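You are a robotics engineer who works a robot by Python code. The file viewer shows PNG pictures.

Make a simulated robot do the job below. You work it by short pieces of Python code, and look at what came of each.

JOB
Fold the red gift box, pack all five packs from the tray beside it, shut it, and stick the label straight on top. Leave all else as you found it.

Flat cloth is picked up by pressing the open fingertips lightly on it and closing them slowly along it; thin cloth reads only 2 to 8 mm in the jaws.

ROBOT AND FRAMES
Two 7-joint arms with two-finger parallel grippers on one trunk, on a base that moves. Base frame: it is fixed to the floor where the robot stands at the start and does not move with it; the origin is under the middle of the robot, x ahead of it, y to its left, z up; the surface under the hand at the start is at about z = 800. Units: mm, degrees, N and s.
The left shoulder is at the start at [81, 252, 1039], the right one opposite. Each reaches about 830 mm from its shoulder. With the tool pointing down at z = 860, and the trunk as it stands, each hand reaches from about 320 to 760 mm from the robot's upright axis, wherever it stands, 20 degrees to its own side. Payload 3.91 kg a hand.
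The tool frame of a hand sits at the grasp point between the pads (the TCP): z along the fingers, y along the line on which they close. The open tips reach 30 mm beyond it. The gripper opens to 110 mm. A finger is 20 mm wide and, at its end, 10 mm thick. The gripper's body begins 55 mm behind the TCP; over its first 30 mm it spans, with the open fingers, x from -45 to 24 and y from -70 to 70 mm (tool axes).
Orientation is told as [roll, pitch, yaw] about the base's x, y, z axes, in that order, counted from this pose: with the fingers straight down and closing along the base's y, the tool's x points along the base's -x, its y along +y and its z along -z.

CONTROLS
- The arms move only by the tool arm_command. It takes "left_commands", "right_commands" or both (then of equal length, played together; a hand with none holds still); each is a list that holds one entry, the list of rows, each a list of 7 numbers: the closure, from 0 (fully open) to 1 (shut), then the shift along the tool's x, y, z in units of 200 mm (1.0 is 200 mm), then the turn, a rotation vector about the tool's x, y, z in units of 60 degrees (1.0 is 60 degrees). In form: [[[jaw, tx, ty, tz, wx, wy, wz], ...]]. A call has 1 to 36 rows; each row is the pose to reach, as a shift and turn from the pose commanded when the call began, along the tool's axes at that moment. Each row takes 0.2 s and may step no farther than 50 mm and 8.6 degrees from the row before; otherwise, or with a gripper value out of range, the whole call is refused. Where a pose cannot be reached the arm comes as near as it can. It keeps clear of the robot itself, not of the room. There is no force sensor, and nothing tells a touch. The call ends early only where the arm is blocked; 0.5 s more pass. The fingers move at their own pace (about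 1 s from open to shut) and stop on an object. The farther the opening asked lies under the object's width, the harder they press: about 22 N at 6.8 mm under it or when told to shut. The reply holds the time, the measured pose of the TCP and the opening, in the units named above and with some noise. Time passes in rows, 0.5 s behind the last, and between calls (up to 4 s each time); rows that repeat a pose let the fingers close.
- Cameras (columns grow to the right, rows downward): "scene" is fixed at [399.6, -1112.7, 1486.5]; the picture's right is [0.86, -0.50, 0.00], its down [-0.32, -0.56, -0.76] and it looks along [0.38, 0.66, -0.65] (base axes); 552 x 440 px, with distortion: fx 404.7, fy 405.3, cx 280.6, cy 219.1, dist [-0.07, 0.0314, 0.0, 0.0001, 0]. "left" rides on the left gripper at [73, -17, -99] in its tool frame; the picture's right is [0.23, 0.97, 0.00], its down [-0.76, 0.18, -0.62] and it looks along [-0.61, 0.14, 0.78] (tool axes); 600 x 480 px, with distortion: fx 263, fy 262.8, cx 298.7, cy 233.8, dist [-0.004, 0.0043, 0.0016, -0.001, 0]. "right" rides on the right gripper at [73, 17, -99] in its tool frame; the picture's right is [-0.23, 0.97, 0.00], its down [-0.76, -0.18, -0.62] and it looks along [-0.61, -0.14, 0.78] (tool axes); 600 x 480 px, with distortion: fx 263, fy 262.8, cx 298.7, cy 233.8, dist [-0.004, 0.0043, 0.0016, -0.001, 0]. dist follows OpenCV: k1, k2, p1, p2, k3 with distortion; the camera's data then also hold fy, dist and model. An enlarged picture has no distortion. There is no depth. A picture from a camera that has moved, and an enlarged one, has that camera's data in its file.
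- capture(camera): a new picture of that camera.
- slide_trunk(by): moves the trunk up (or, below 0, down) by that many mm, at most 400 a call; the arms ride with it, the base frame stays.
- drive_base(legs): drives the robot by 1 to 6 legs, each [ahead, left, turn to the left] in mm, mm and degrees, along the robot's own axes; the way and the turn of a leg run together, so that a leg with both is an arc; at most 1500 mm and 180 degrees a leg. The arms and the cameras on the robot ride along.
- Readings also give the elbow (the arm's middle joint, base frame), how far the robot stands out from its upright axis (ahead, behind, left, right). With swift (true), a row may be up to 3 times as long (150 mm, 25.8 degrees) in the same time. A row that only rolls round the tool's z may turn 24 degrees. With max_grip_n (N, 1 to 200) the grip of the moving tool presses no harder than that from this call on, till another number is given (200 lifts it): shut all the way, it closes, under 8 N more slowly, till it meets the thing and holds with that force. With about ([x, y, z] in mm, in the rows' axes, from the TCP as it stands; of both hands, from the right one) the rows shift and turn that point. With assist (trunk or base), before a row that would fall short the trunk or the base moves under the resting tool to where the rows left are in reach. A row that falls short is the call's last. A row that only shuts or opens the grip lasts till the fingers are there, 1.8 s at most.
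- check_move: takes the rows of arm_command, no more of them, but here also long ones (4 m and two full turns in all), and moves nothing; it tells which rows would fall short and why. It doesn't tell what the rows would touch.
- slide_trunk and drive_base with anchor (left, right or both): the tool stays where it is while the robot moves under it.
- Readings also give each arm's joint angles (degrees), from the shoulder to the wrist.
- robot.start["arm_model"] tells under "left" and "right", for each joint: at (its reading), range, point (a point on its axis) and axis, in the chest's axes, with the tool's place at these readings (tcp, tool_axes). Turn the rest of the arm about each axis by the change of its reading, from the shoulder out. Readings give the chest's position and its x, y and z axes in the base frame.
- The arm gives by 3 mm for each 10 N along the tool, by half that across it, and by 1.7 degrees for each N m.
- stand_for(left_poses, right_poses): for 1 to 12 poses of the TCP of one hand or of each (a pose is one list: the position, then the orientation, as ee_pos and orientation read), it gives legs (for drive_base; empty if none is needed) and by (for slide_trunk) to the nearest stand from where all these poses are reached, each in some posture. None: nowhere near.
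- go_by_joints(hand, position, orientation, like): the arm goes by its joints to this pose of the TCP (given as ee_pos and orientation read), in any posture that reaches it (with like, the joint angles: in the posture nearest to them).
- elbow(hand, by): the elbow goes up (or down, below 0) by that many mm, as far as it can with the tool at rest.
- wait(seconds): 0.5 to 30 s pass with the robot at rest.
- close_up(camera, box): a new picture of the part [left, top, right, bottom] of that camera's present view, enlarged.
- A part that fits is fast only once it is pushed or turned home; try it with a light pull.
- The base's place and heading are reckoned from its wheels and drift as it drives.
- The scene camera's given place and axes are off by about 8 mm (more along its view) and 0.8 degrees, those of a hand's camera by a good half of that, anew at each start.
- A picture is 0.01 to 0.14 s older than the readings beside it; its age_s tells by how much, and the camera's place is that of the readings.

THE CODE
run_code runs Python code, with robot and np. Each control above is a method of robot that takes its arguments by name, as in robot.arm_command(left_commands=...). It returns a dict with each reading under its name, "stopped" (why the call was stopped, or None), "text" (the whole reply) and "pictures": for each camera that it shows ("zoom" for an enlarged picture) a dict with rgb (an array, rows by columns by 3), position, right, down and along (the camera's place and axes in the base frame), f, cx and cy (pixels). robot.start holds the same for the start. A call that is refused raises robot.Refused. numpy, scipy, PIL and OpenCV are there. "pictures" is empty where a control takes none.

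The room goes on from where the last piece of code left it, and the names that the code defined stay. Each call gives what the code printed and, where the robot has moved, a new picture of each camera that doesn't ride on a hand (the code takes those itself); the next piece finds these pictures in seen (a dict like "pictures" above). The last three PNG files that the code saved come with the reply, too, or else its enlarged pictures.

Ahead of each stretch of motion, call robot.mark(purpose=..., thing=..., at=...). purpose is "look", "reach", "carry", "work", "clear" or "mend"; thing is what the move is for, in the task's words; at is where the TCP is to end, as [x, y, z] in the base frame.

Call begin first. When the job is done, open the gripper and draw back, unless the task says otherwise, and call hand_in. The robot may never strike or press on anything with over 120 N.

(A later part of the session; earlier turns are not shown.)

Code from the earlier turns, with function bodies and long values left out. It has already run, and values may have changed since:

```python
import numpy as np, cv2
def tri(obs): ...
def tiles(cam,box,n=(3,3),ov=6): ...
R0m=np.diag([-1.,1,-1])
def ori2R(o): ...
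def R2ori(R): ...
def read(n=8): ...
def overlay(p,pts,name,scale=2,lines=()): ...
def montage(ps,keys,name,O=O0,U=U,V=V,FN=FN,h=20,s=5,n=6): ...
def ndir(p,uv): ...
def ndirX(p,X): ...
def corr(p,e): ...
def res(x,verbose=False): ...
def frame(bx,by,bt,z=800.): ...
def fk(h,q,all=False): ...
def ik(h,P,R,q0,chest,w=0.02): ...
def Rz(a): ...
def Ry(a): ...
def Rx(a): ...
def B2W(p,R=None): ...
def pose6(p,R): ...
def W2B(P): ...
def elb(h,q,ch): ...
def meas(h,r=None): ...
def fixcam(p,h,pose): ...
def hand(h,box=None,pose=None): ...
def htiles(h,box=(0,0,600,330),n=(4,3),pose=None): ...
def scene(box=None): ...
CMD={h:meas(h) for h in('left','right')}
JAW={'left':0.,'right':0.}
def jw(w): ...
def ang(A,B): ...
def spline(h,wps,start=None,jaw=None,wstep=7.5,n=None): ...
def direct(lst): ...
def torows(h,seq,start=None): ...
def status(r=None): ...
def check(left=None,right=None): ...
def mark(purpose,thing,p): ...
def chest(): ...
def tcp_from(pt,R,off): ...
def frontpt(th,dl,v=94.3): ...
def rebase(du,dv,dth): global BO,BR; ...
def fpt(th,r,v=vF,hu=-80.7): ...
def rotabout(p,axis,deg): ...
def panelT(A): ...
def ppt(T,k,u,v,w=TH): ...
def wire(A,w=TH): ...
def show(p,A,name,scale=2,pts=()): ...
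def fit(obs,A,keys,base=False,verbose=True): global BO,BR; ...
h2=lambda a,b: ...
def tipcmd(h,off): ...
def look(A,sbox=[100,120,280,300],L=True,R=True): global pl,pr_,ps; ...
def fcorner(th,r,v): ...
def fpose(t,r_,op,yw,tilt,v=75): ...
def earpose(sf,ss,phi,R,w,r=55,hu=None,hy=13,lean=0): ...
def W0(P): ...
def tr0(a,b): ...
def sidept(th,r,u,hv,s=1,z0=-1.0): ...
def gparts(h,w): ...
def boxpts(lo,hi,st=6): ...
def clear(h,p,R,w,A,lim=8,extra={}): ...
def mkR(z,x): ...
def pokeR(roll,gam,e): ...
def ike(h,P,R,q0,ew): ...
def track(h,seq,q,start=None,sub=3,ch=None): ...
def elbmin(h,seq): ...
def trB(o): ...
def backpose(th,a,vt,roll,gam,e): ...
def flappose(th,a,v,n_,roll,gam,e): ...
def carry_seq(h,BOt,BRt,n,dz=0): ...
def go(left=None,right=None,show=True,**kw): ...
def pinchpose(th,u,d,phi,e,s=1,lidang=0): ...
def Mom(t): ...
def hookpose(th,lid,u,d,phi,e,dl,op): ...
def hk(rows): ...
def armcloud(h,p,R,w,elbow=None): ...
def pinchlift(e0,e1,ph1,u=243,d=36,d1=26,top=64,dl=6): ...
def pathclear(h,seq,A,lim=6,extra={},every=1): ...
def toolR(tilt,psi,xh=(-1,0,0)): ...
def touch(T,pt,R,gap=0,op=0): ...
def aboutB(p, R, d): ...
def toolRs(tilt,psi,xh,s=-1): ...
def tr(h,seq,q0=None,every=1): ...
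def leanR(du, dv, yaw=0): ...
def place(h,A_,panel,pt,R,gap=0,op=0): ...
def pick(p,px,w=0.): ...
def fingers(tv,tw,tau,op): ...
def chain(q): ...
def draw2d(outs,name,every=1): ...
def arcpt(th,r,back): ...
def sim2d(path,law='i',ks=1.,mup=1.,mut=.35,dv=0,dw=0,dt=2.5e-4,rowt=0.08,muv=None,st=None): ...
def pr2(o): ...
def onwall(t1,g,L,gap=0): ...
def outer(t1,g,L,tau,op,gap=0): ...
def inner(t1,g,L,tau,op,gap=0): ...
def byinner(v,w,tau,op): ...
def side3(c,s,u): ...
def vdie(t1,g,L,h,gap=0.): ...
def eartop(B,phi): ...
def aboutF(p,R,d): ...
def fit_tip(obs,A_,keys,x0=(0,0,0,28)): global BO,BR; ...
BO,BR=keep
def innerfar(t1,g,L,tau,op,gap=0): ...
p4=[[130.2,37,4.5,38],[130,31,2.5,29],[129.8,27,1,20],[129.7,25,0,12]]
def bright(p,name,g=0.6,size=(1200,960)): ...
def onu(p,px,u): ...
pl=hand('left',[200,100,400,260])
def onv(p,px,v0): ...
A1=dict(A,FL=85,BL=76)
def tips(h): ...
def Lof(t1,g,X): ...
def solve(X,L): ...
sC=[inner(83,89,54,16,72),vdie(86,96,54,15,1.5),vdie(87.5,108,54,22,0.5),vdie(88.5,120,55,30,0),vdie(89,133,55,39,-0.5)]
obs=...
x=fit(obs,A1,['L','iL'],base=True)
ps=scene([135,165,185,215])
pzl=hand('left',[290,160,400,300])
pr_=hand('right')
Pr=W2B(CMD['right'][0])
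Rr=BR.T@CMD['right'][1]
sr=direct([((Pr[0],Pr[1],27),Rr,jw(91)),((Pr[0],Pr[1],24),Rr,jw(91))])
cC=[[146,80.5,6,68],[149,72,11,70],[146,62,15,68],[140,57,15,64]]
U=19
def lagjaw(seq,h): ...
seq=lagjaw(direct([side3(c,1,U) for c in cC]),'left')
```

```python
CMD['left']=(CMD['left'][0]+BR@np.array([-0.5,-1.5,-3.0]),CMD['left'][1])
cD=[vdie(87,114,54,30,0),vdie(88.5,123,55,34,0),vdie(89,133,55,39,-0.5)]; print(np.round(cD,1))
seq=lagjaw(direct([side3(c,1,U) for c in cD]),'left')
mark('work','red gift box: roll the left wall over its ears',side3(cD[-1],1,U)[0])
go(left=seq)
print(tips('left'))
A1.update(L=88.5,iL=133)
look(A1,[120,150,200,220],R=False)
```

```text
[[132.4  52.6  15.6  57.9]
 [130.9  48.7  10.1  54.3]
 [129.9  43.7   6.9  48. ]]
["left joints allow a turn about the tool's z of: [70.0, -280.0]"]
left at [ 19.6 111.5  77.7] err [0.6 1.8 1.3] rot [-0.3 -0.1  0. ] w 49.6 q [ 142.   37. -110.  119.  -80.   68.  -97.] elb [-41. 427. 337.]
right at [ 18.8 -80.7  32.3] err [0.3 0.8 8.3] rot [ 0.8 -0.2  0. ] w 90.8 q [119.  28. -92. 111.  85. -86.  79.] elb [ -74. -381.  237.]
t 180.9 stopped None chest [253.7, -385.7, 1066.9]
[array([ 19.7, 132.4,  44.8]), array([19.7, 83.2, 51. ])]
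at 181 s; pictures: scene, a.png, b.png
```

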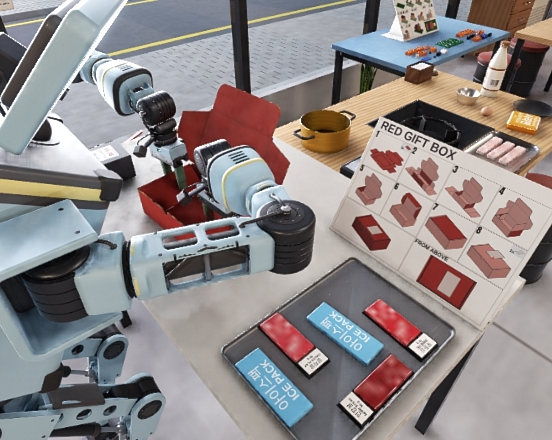

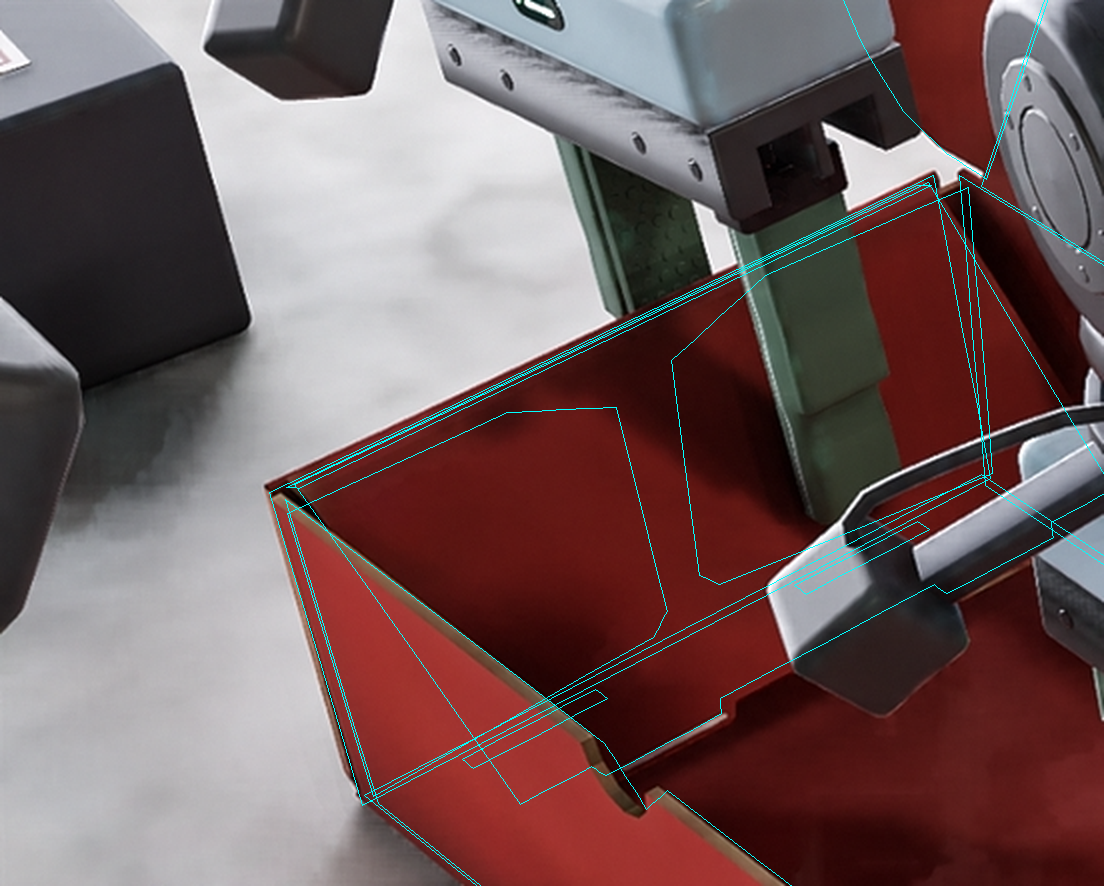

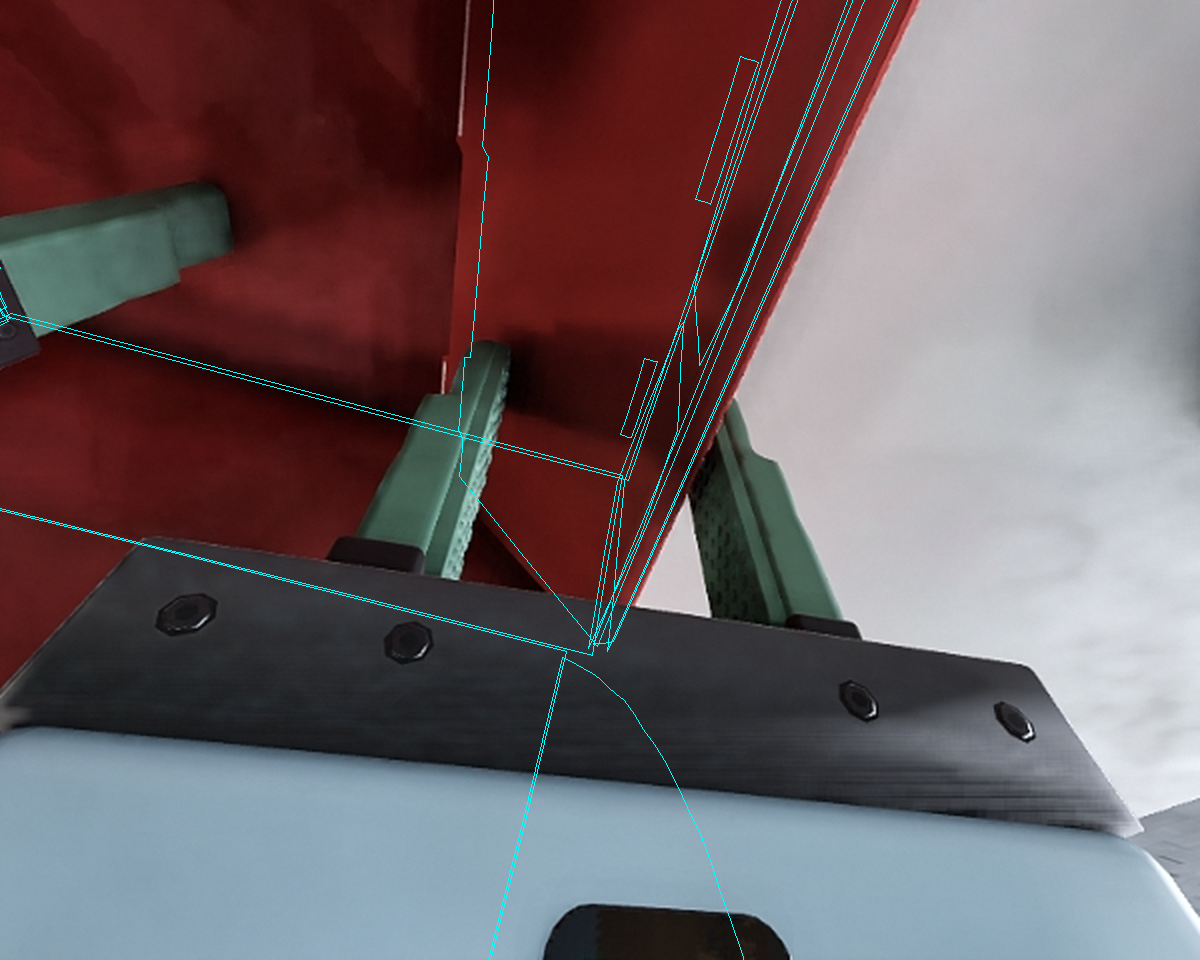

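```python
seq=lagjaw(direct([side3(c,1,U) for c in p4]),'left')[:-1]
Rv=R0m if False else np.diag([-1.,1,-1])
seq+=direct([((U,125.3,54),Rv,jw(12)),((U,125.3,54),Rv,1.0)])
mark('work','red gift box: press the left inner wall against the ears',(U,125.3,54))
go(left=seq)
print(tips('left'))
A1.update(L=90,iL=180)
look(A1,[120,150,200,220],R=False)
pzl=hand('left',[270,20,380,170]); bright(pzl,'c.png',0.5)
```

```text
["left joints allow a turn about the tool's z of: [70.0, -280.0]"]
left at [ 18.8 122.5  62.7] err [-0.2 -2.8  8.7] rot [-1.4 -0.4 -0.2] w 22.9 q [ 141.   35. -112.  119.  -82.   72.  -96.] elb [-40. 419. 337.]
right at [ 18.8 -80.5  32.3] err [0.3 1.  8.3] rot [ 0.8 -0.3  0. ] w 90.8 q [119.  28. -92. 111.  85. -86.  79.] elb [ -74. -381.  237.]
t 182.2 stopped None chest [253.3, -386.5, 1067.0]
[array([ 19.1, 133.2,  32.4]), array([ 19. , 110.3,  33. ])]
at 182 s; pictures: scene, a.png, b.png, c.png
```

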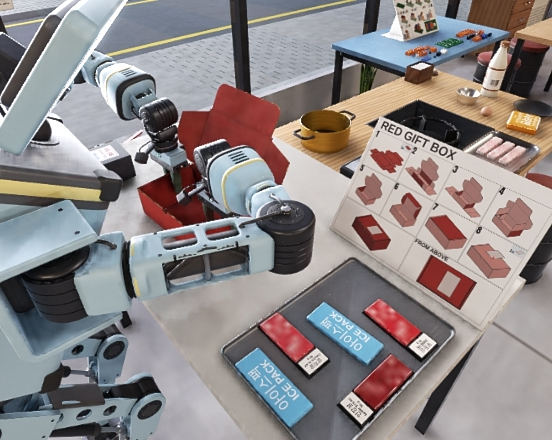

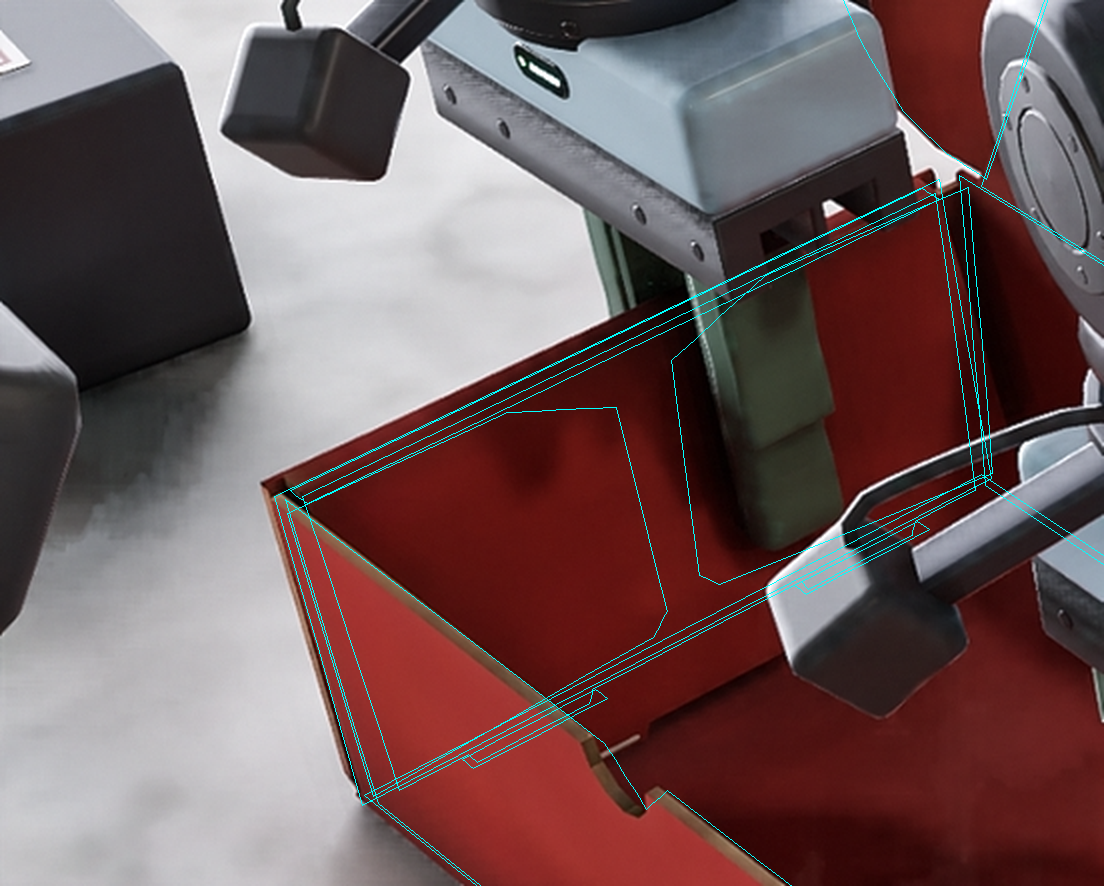

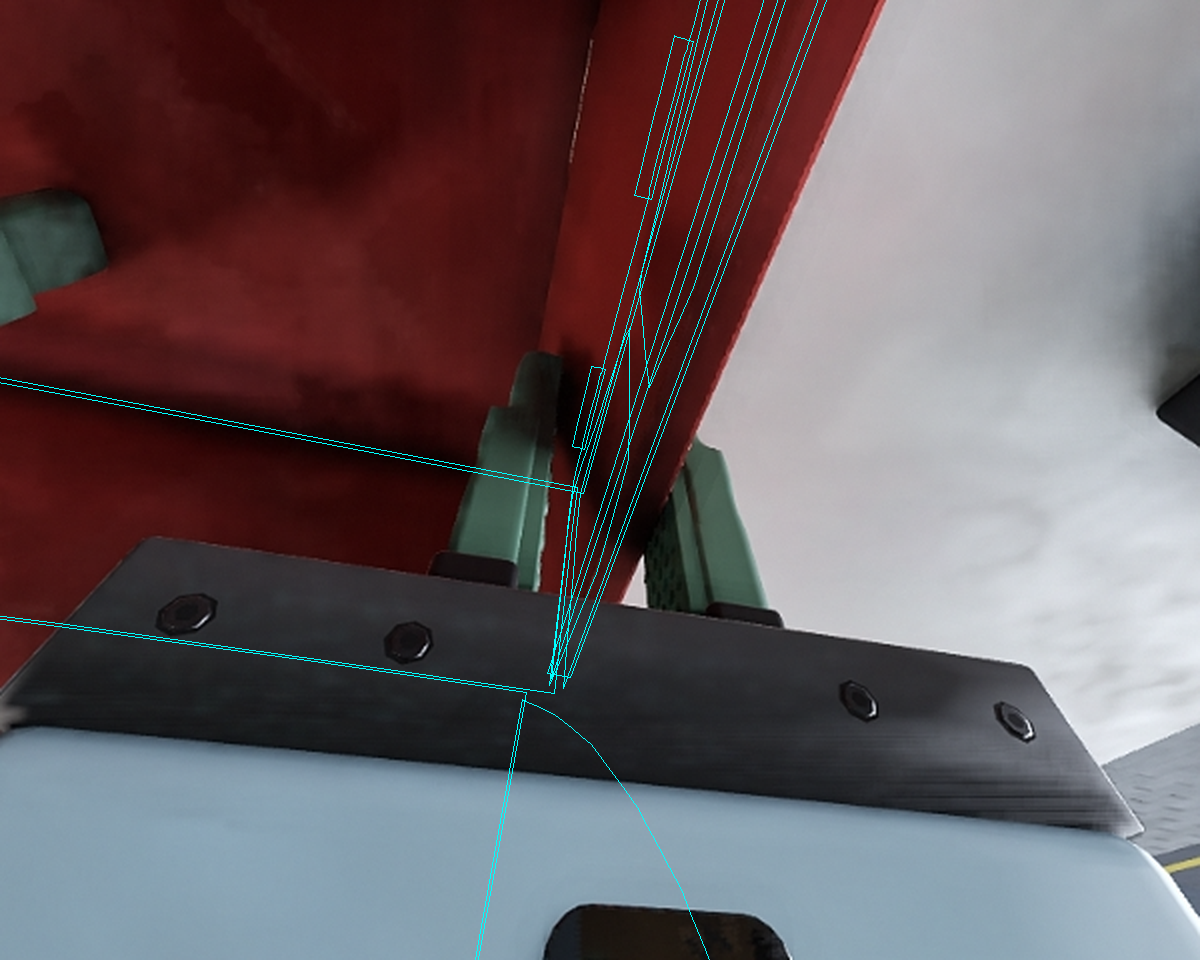

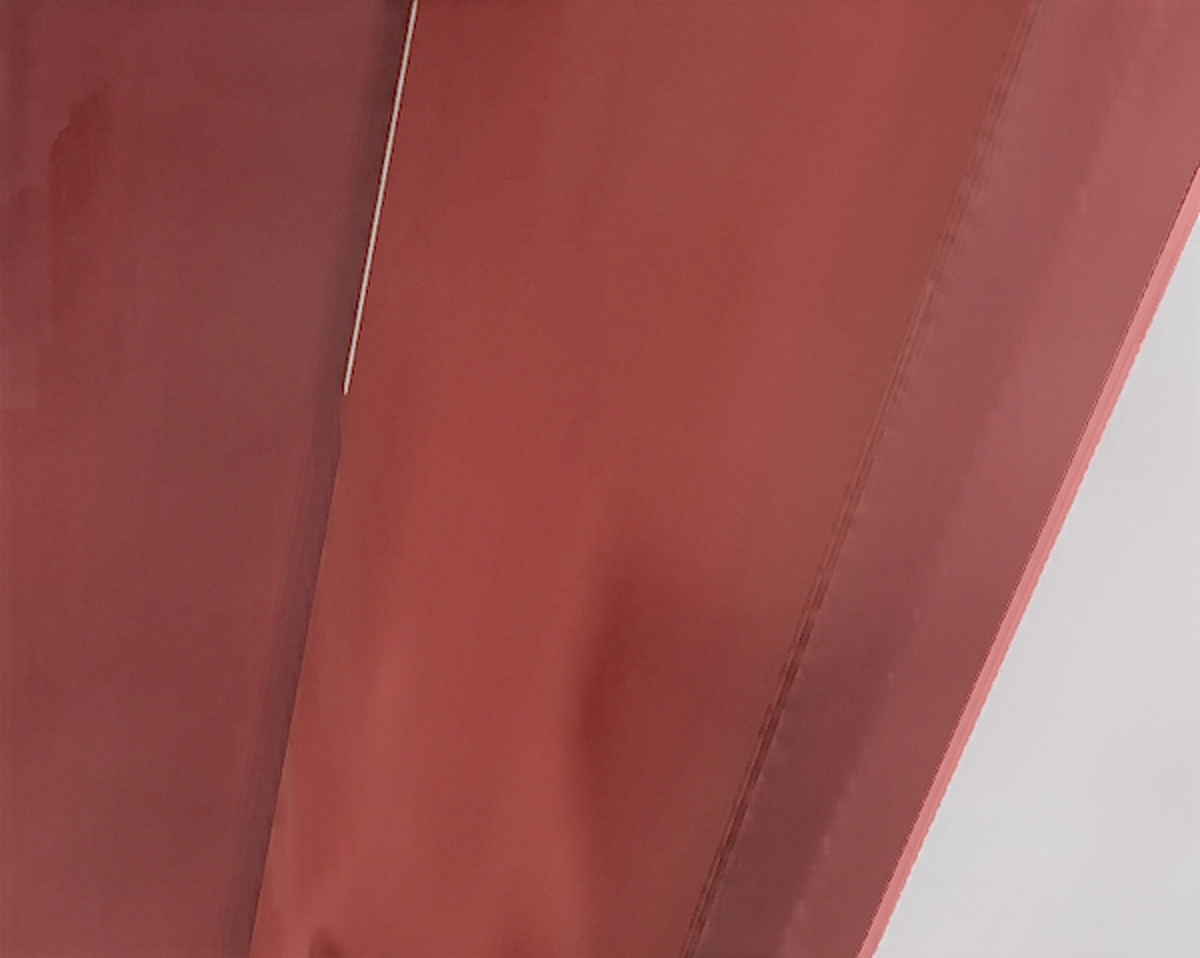

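```python
seq=direct([((U,122.5,61),Rv,jw(27)),((U,123,61.5),Rv,jw(27)),((U,124.5,63.5),Rv,jw(19)),((U,125.3,65.5),Rv,jw(11)),((U,125.3,65.5),Rv,1.0)])
mark('mend','red gift box: press the left inner wall against the ears',(U,125.3,65.5))
go(left=seq)
print(tips('left'))
look(A1,[120,150,200,220],R=False)
pzl=hand('left',[280,10,390,160]); bright(pzl,'c.png',0.5)
```

```text
["left joints allow a turn about the tool's z of: [70.0, -280.0]"]
left at [ 18.8 127.8  65.1] err [-0.2  2.5 -0.4] rot [-0.8  0.1 -0.3] w 12.4 q [ 142.   35. -113.  119.  -81.   72.  -96.] elb [-41. 420. 341.]
right at [ 18.5 -81.1  32.2] err [0.  0.4 8.2] rot [ 0.8 -0.3  0. ] w 90.1 q [119.  28. -92. 111.  85. -86.  79.] elb [ -72. -381.  235.]
t 184.0 stopped None chest [254.7, -384.2, 1069.1]
[array([ 18.8, 133.6,  35. ]), array([ 18.7, 121.2,  35.2])]
at 184 s; pictures: scene, a.png, b.png, c.png
```

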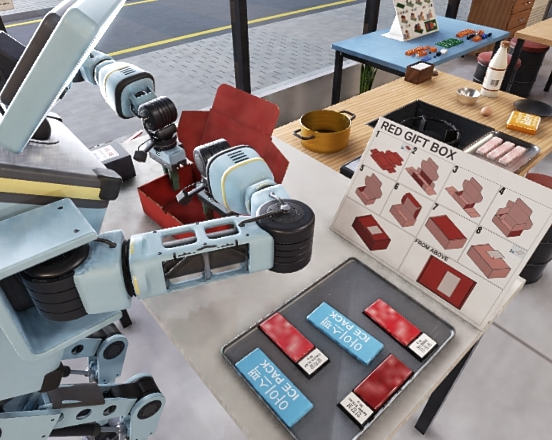

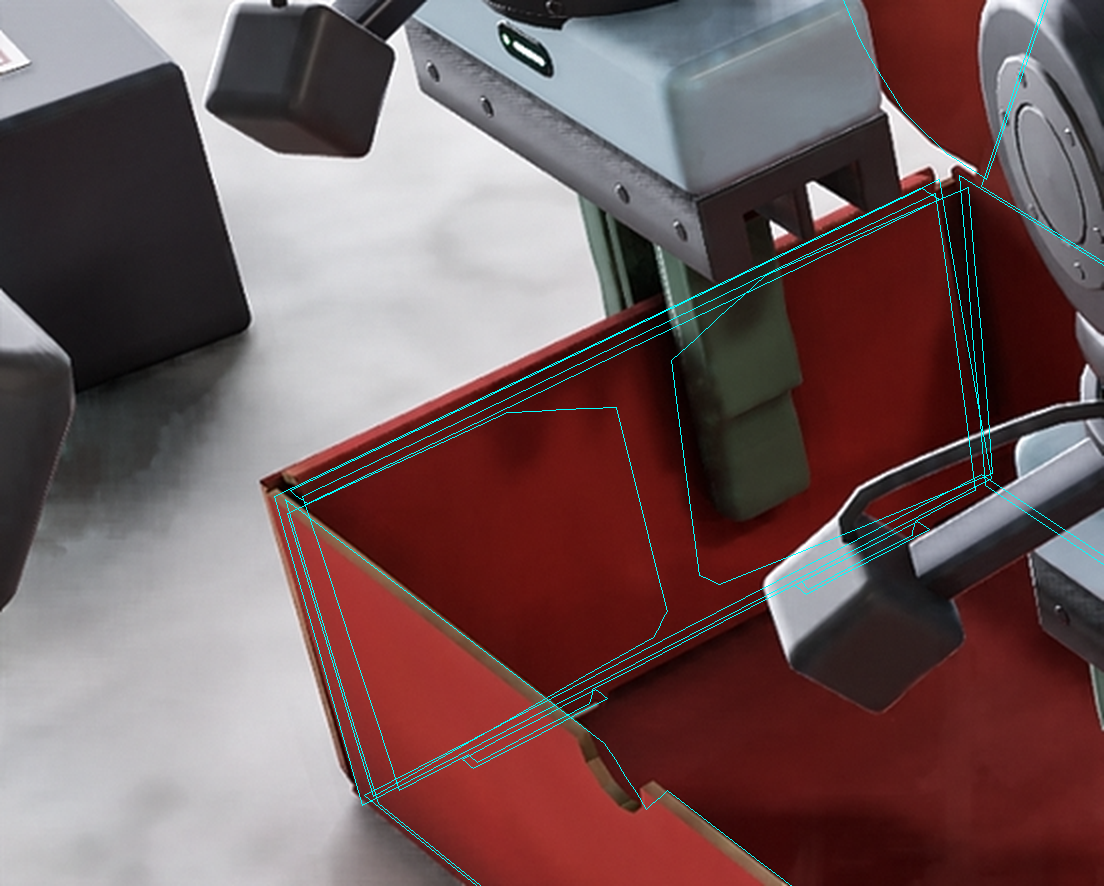

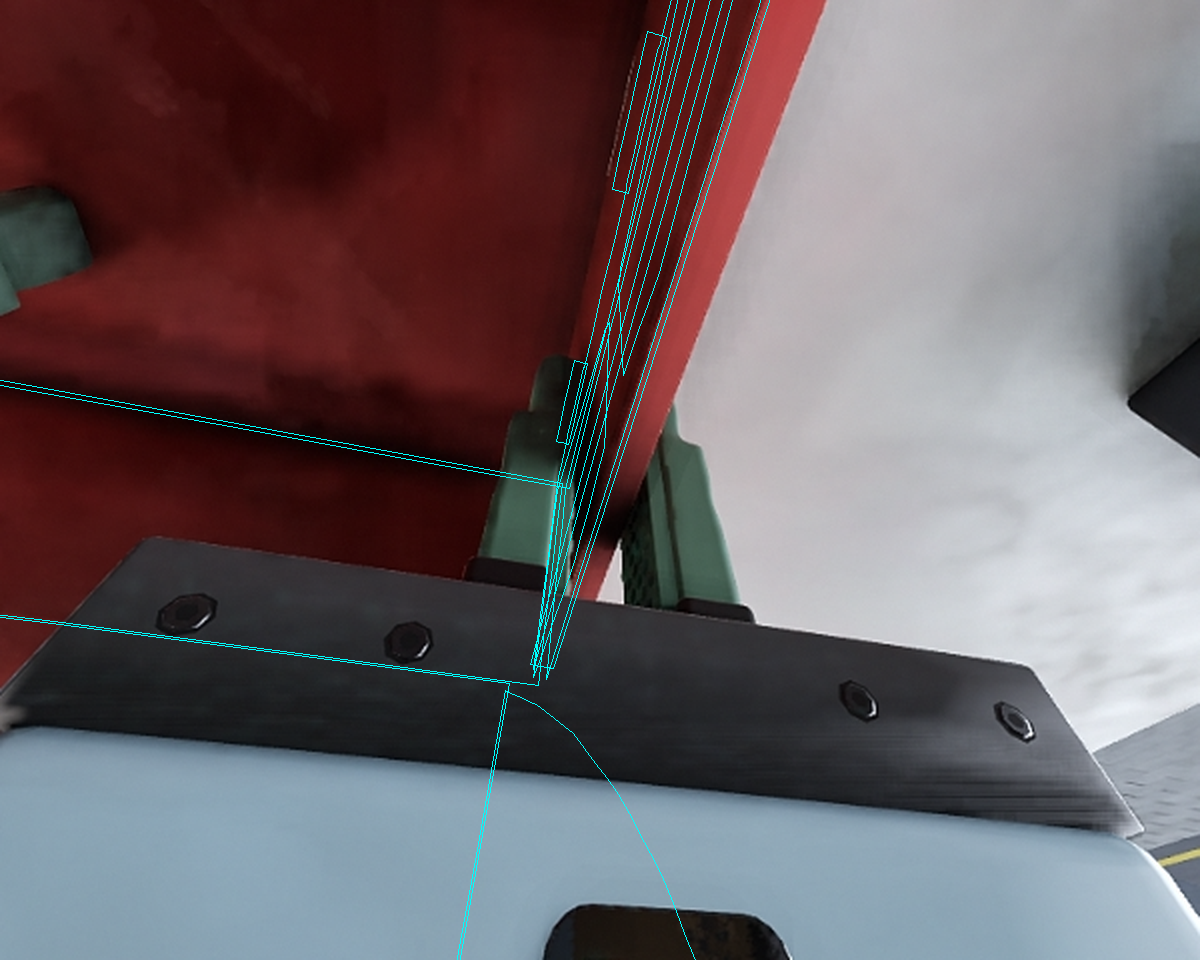

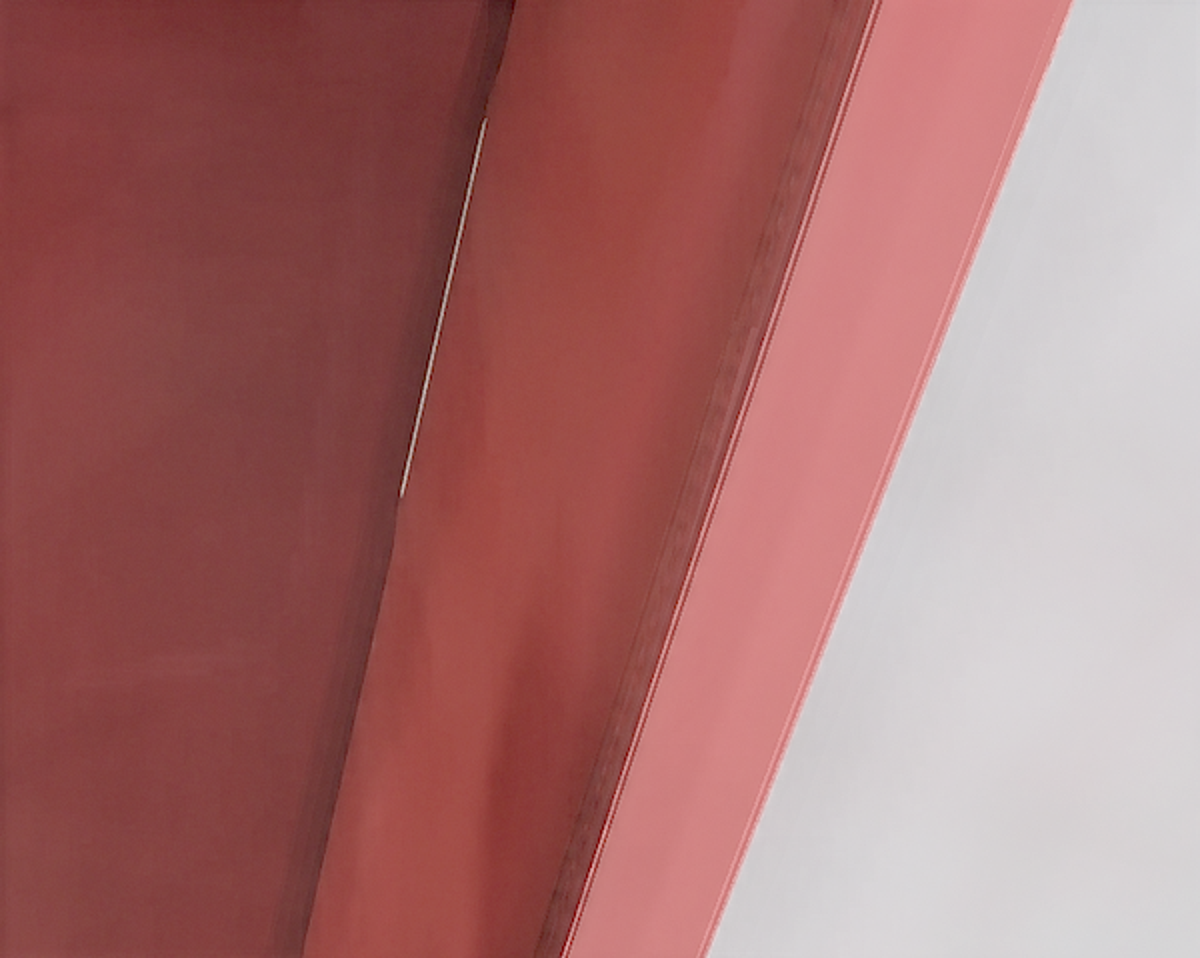

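```python
seq=direct([((U,128.5,65),Rx(-0.6)@Rv,1.0),((U,131,64.5),Rx(-0.6)@Rv,1.0)])
mark('work','red gift box: press the left inner wall against the ears',(U,128,64.5))
go(left=seq)
print(tips('left'))
look(A1,[120,150,200,220],R=False)
pzl=hand('left',[280,10,390,160]); bright(pzl,'c.png',0.5)
```

```text
["left joints allow a turn about the tool's z of: [70.0, -280.0]"]
left at [ 19.7 130.2  65.7] err [ 0.7 -0.8  1.2] rot [-0.3  0.  -0.2] w 9.4 q [ 142.   36. -113.  119.  -81.   72.  -96.] elb [-40. 421. 341.]
right at [ 18.5 -81.   32.1] err [0.  0.5 8.1] rot [ 0.8 -0.3  0. ] w 90.2 q [119.  28. -92. 111.  85. -86.  79.] elb [ -72. -381.  235.]
t 185.0 stopped None chest [254.4, -385.7, 1068.3]
[array([ 19.7, 134.4,  35.6]), array([ 19.7, 125. ,  35.8])]
at 185 s; pictures: scene, a.png, b.png, c.png
```

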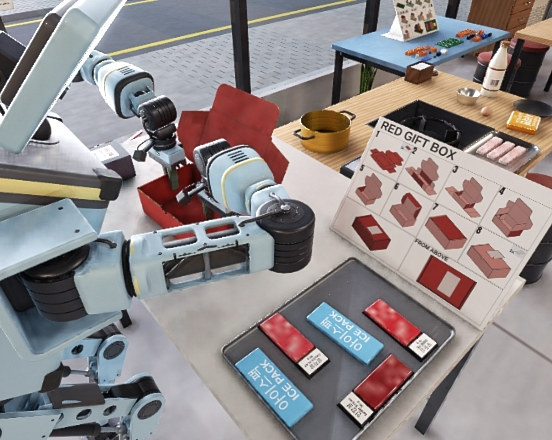

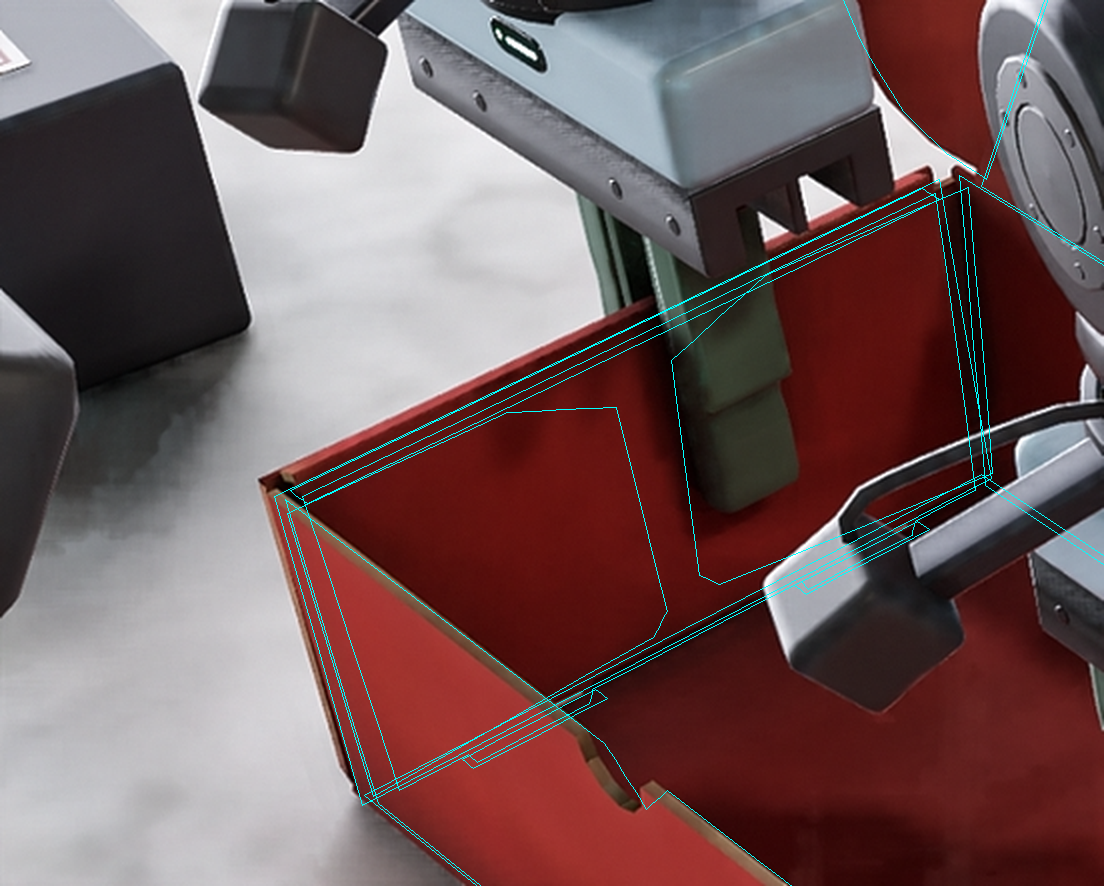

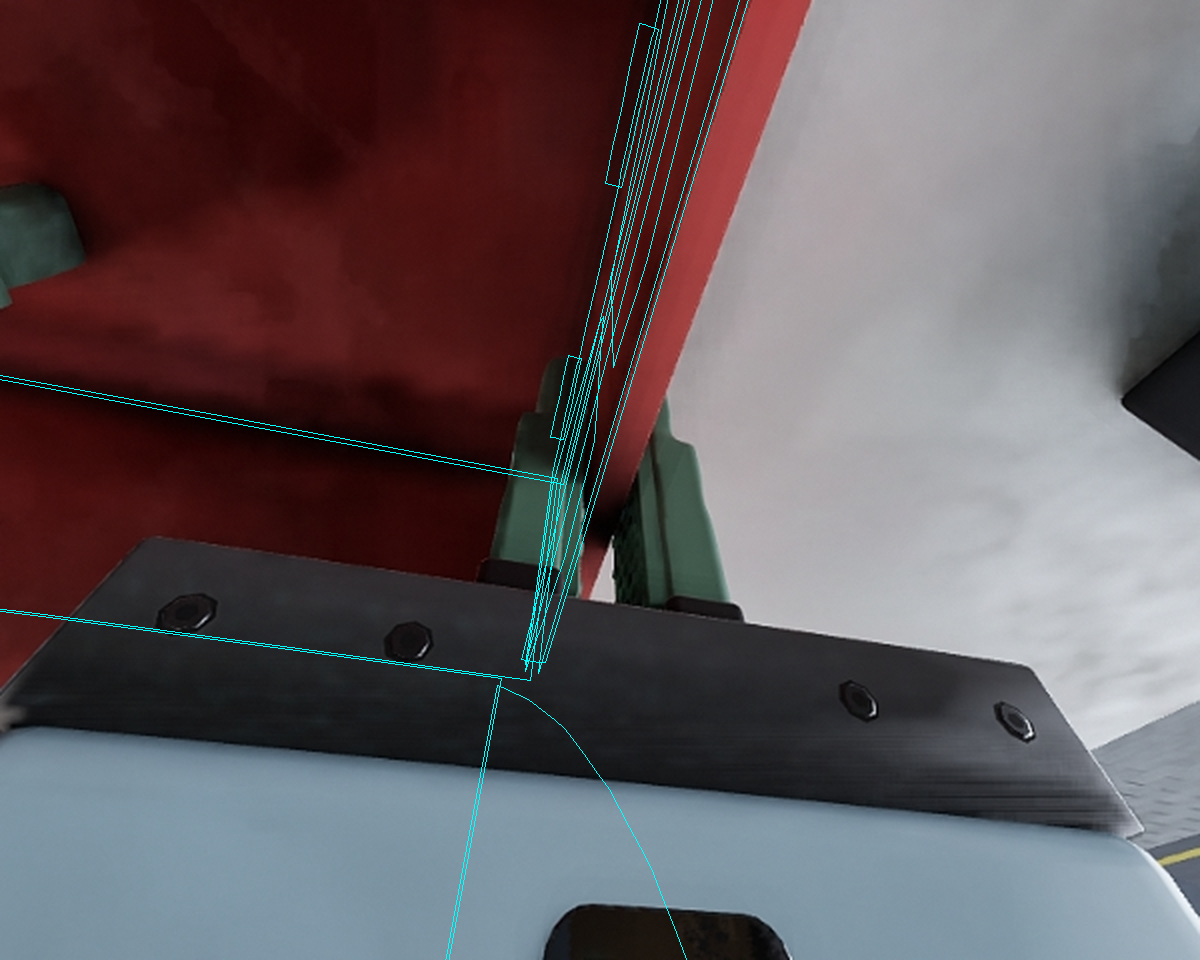

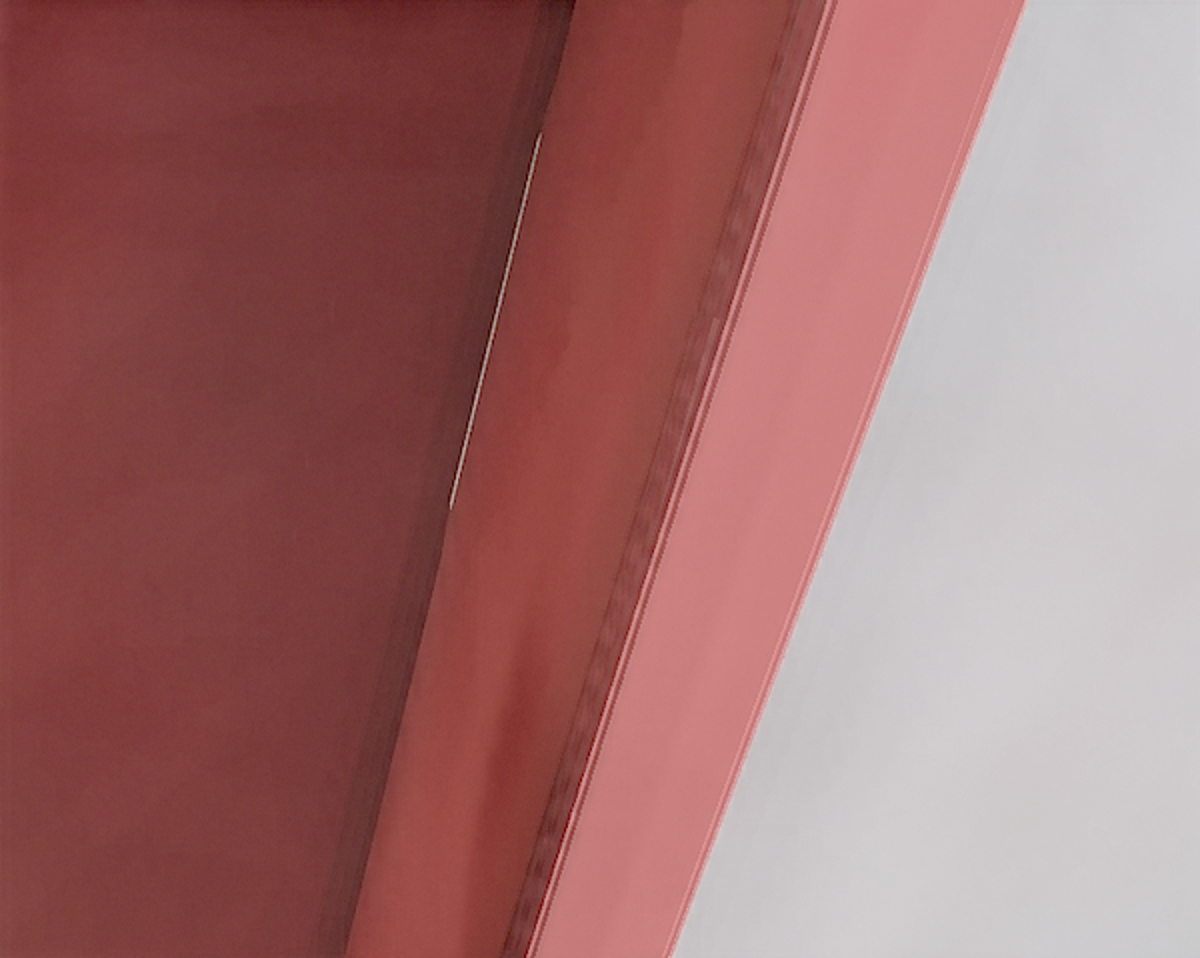

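```python
pr_=hand('right'); pq=hand('right',[150,40,290,300]); bright(pq,'a.png',0.5)
pz4=hand('left',[290,0,370,70]); bright(pz4,'b.png',0.4)
pz5=hand('left',[280,70,360,140]); bright(pz5,'c.png',0.4)
print(W2B(pzl['position']))
for px in [(540,133),(450,508),(573,0),(346,958)]: print(px,pick(pzl,h2(*px),3.6).round(1))
for px in [(833,0),(535,958),(1024,0),(671,958)]: print(px,pick(pzl,h2(*px),84.5).round(1))
```

```text
[-53.83 114.43 161.34]
(540, 133) [-54.  124.4   3.6]
(450, 508) [-28.4 124.2   3.6]
(573, 0) [-61.8 124.5   3.6]
(346, 958) [ 12.2 124.2   3.6]
(833, 0) [-59.7 128.2  84.5]
(535, 958) [-23.8 128.   84.5]
(1024, 0) [-61.2 134.6  84.5]
(671, 958) [-25.3 134.4  84.5]
at 185 s; pictures: a.png, b.png, c.png
```

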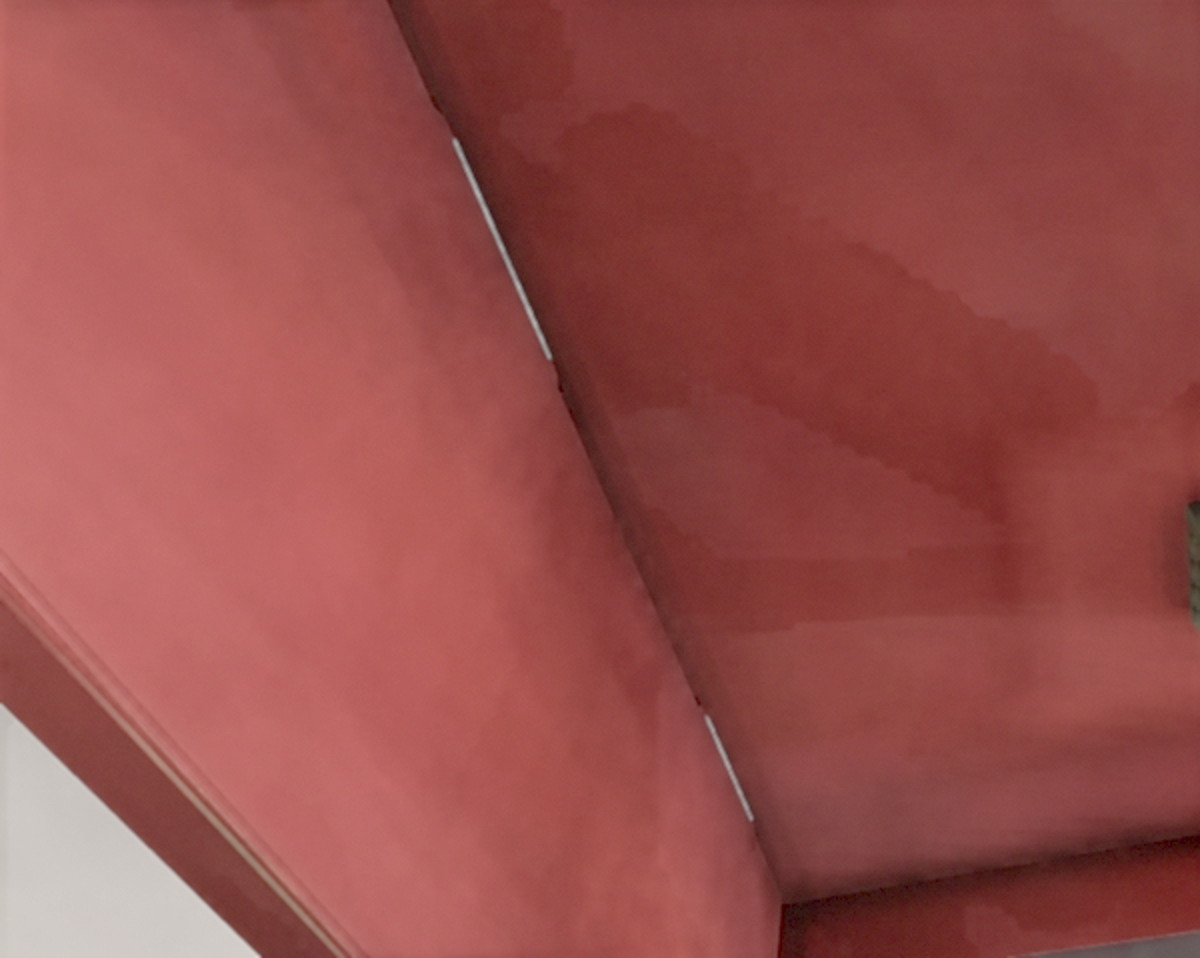

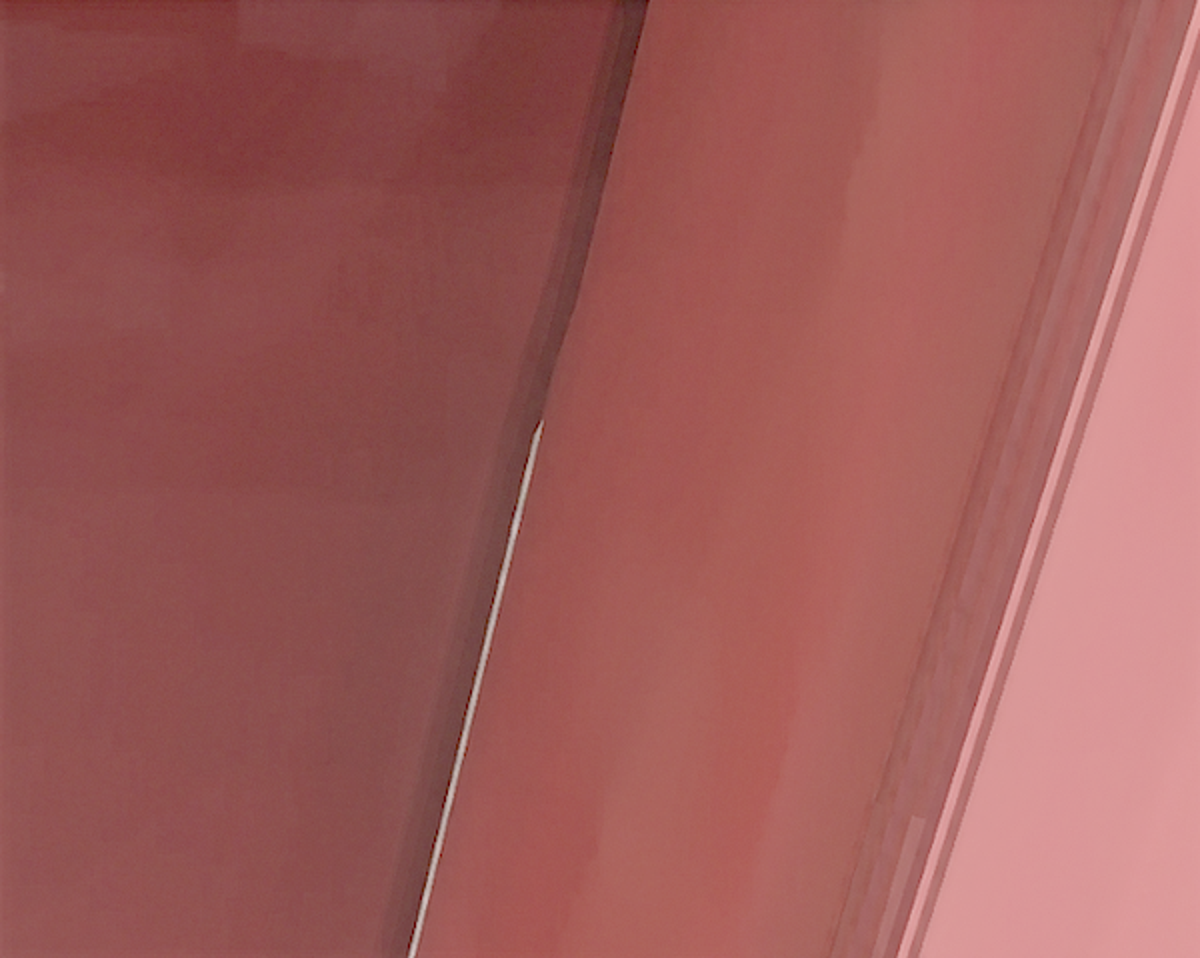

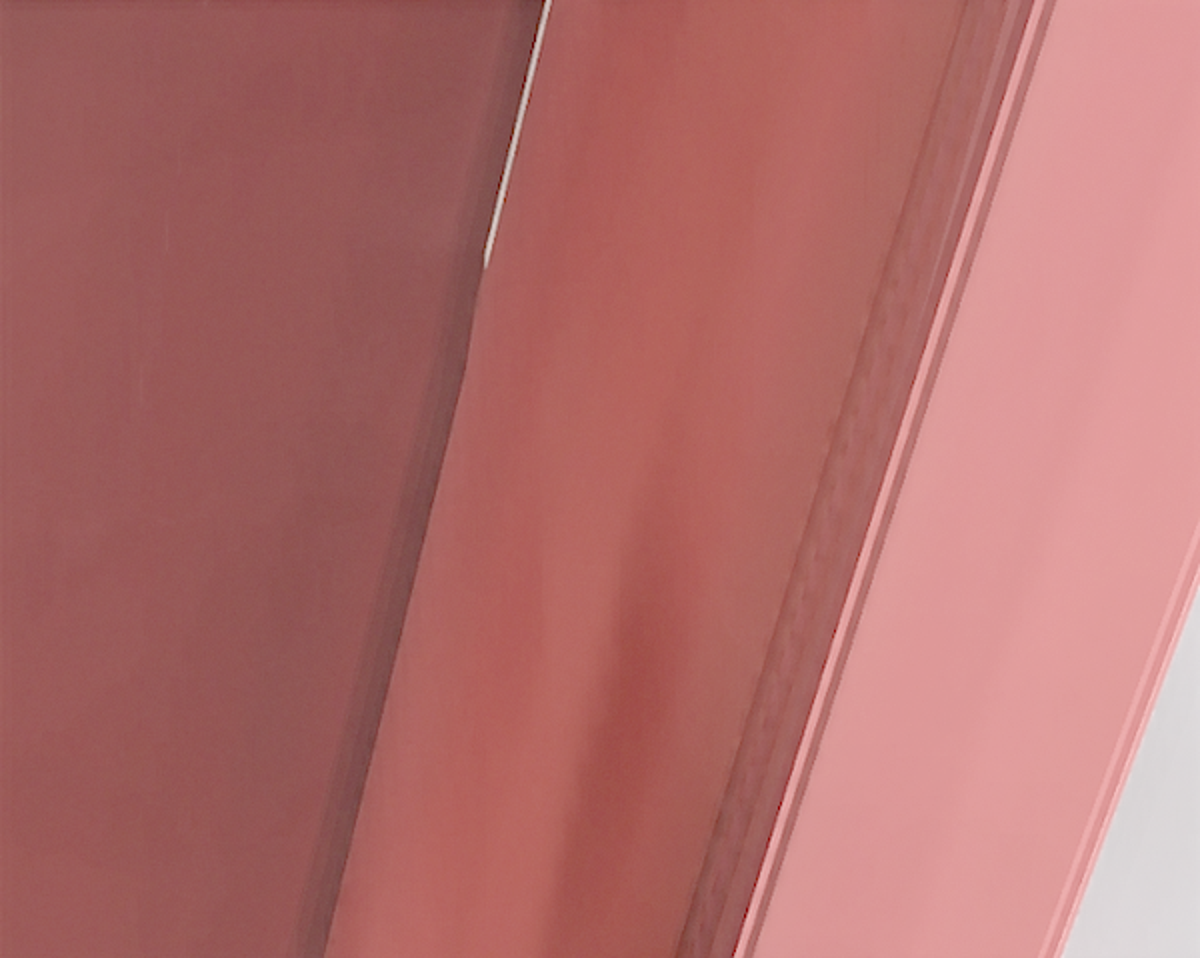

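```python
for px in [(456,139),(549,358),(707,716),(751,820)]: print(px,pick(pq,h2(*px),2.4).round(1))
obs=[(ps,h2(272,491),'F',-162.6,125.6,0),(ps,h2(353,791),'base',-81.5,128.5),(ps,h2(578,735),'F',-162.6,10.5,0),(ps,h2(641,789),'F',-162.6,-10.5,0),(ps,h2(260,481),'L',-83,210,0),(ps,h2(930,168),'L',83,210,0),(ps,h2(955,168),'B',163,125.6,0)]
x=fit(obs,A1,['L','F','B'],base=True)
```

```text
(456, 139) [ -56.6 -114.4    2.4]
(549, 358) [ -31.3 -115.     2.4]
(707, 716) [  30.5 -115.6    2.4]
(751, 820) [  56.  -116.2    2.4]
{'L': np.float64(90.2), 'F': np.float64(89.9), 'B': np.float64(86.5)} base [-1.36  3.62 -0.79] res mm [-0.5  0.1  0.4 -1.3  0.5  0.6  0.1 -0.5 -0.3  0.3 -0.4  0.7  0.2  0.5]
at 185 s; pictures: none, as the robot has not moved
```

```python
rebase(-1.0,4.0,-0.8); A1.update(F=89.5,B=86.5,L=90,iL=180,FL=90,BL=90,FR=90,BR=90); A=dict(A1)
status()
Rp=Ry(-18)@Rv
print(clear('left',np.array([14,125.3,35.]),Rp,9,A,8))
seq=spline('left',[((20,126,63),Rv,jw(6.5),5),((17,126,47),Ry(-10)@Rv,jw(6.5),7),((14,126,36),Rp,jw(6.5),6)])+direct([((14,126.3,35),Rp,jw(3))])
elbmin('left',seq)
mark('work','red gift box: press the left wall top down',(14,125.5,36))
go(left=seq)
look(A,[120,150,200,220],R=False)
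pzl=hand('left',[280,60,380,190]); bright(pzl,'c.png',0.5)
```

```text
left at [ 18.9 126.4  65.7] err [ 0.7 -0.8  1.2] rot [-0.3 -0.  -0.2] w 9.4 q [ 142.   36. -113.  119.  -81.   72.  -96.] elb [-45. 417. 341.]
right at [ 20.7 -84.7  32.1] err [0.  0.5 8.1] rot [ 0.8 -0.3  0. ] w 90.2 q [119.  28. -92. 111.  85. -86.  79.] elb [ -66. -386.  235.]
t 185.0 stopped None chest [254.4, -385.7, 1068.3]
{'tip/table': 3.4, 'tip/base': 1.1, 'tip/BL': 3.3, 'tip/L': 0.1, 'tip/iL': -0.0, 'fing/FL': 3.3, 'fing/BL': 3.3, 'fing/L': 0.1, 'fing/iL': -0.0, 'fing/sL': 3.7, 'clamp/FL': 3.9, 'clamp/BL': 7.2, 'clamp/L': 0.1, 'clamp/sL': 0.0, 'clamp/iL': -0.0, 'body/FL': 2.8, 'body/L': -3.2, 'body/sL': -3.2, 'body/iL': -3.2, 'cam/F': 6.1, 'cam/L': 5.6, 'cam/sL': 6.7, 'cam/iL': 6.7}
elbow min w 340.0 end [-43. 409. 340.] q min [ 142.   34. -119.  120. -108.   69.  -95.] max [ 142.   35. -114.  131.  -84.   72.  -76.]
["left joints allow a turn about the tool's z of: [100.0, -260.0]"]
left at [ 17.3 126.8  43.9] err [3.3 0.5 8.9] rot [-0.3  0.2  0.2] w 9.4 q [ 142.   34. -118.  130. -106.   70.  -78.] elb [-45. 413. 343.]
right at [ 20.7 -84.5  32.2] err [-0.   0.7  8.2] rot [ 0.8 -0.5  0.3] w 90.4 q [119.  28. -93. 111.  85. -86.  79.] elb [ -66. -386.  235.]
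t 186.4 stopped None chest [254.0, -385.5, 1068.3]
at 186 s; pictures: scene, a.png, b.png, c.png
```

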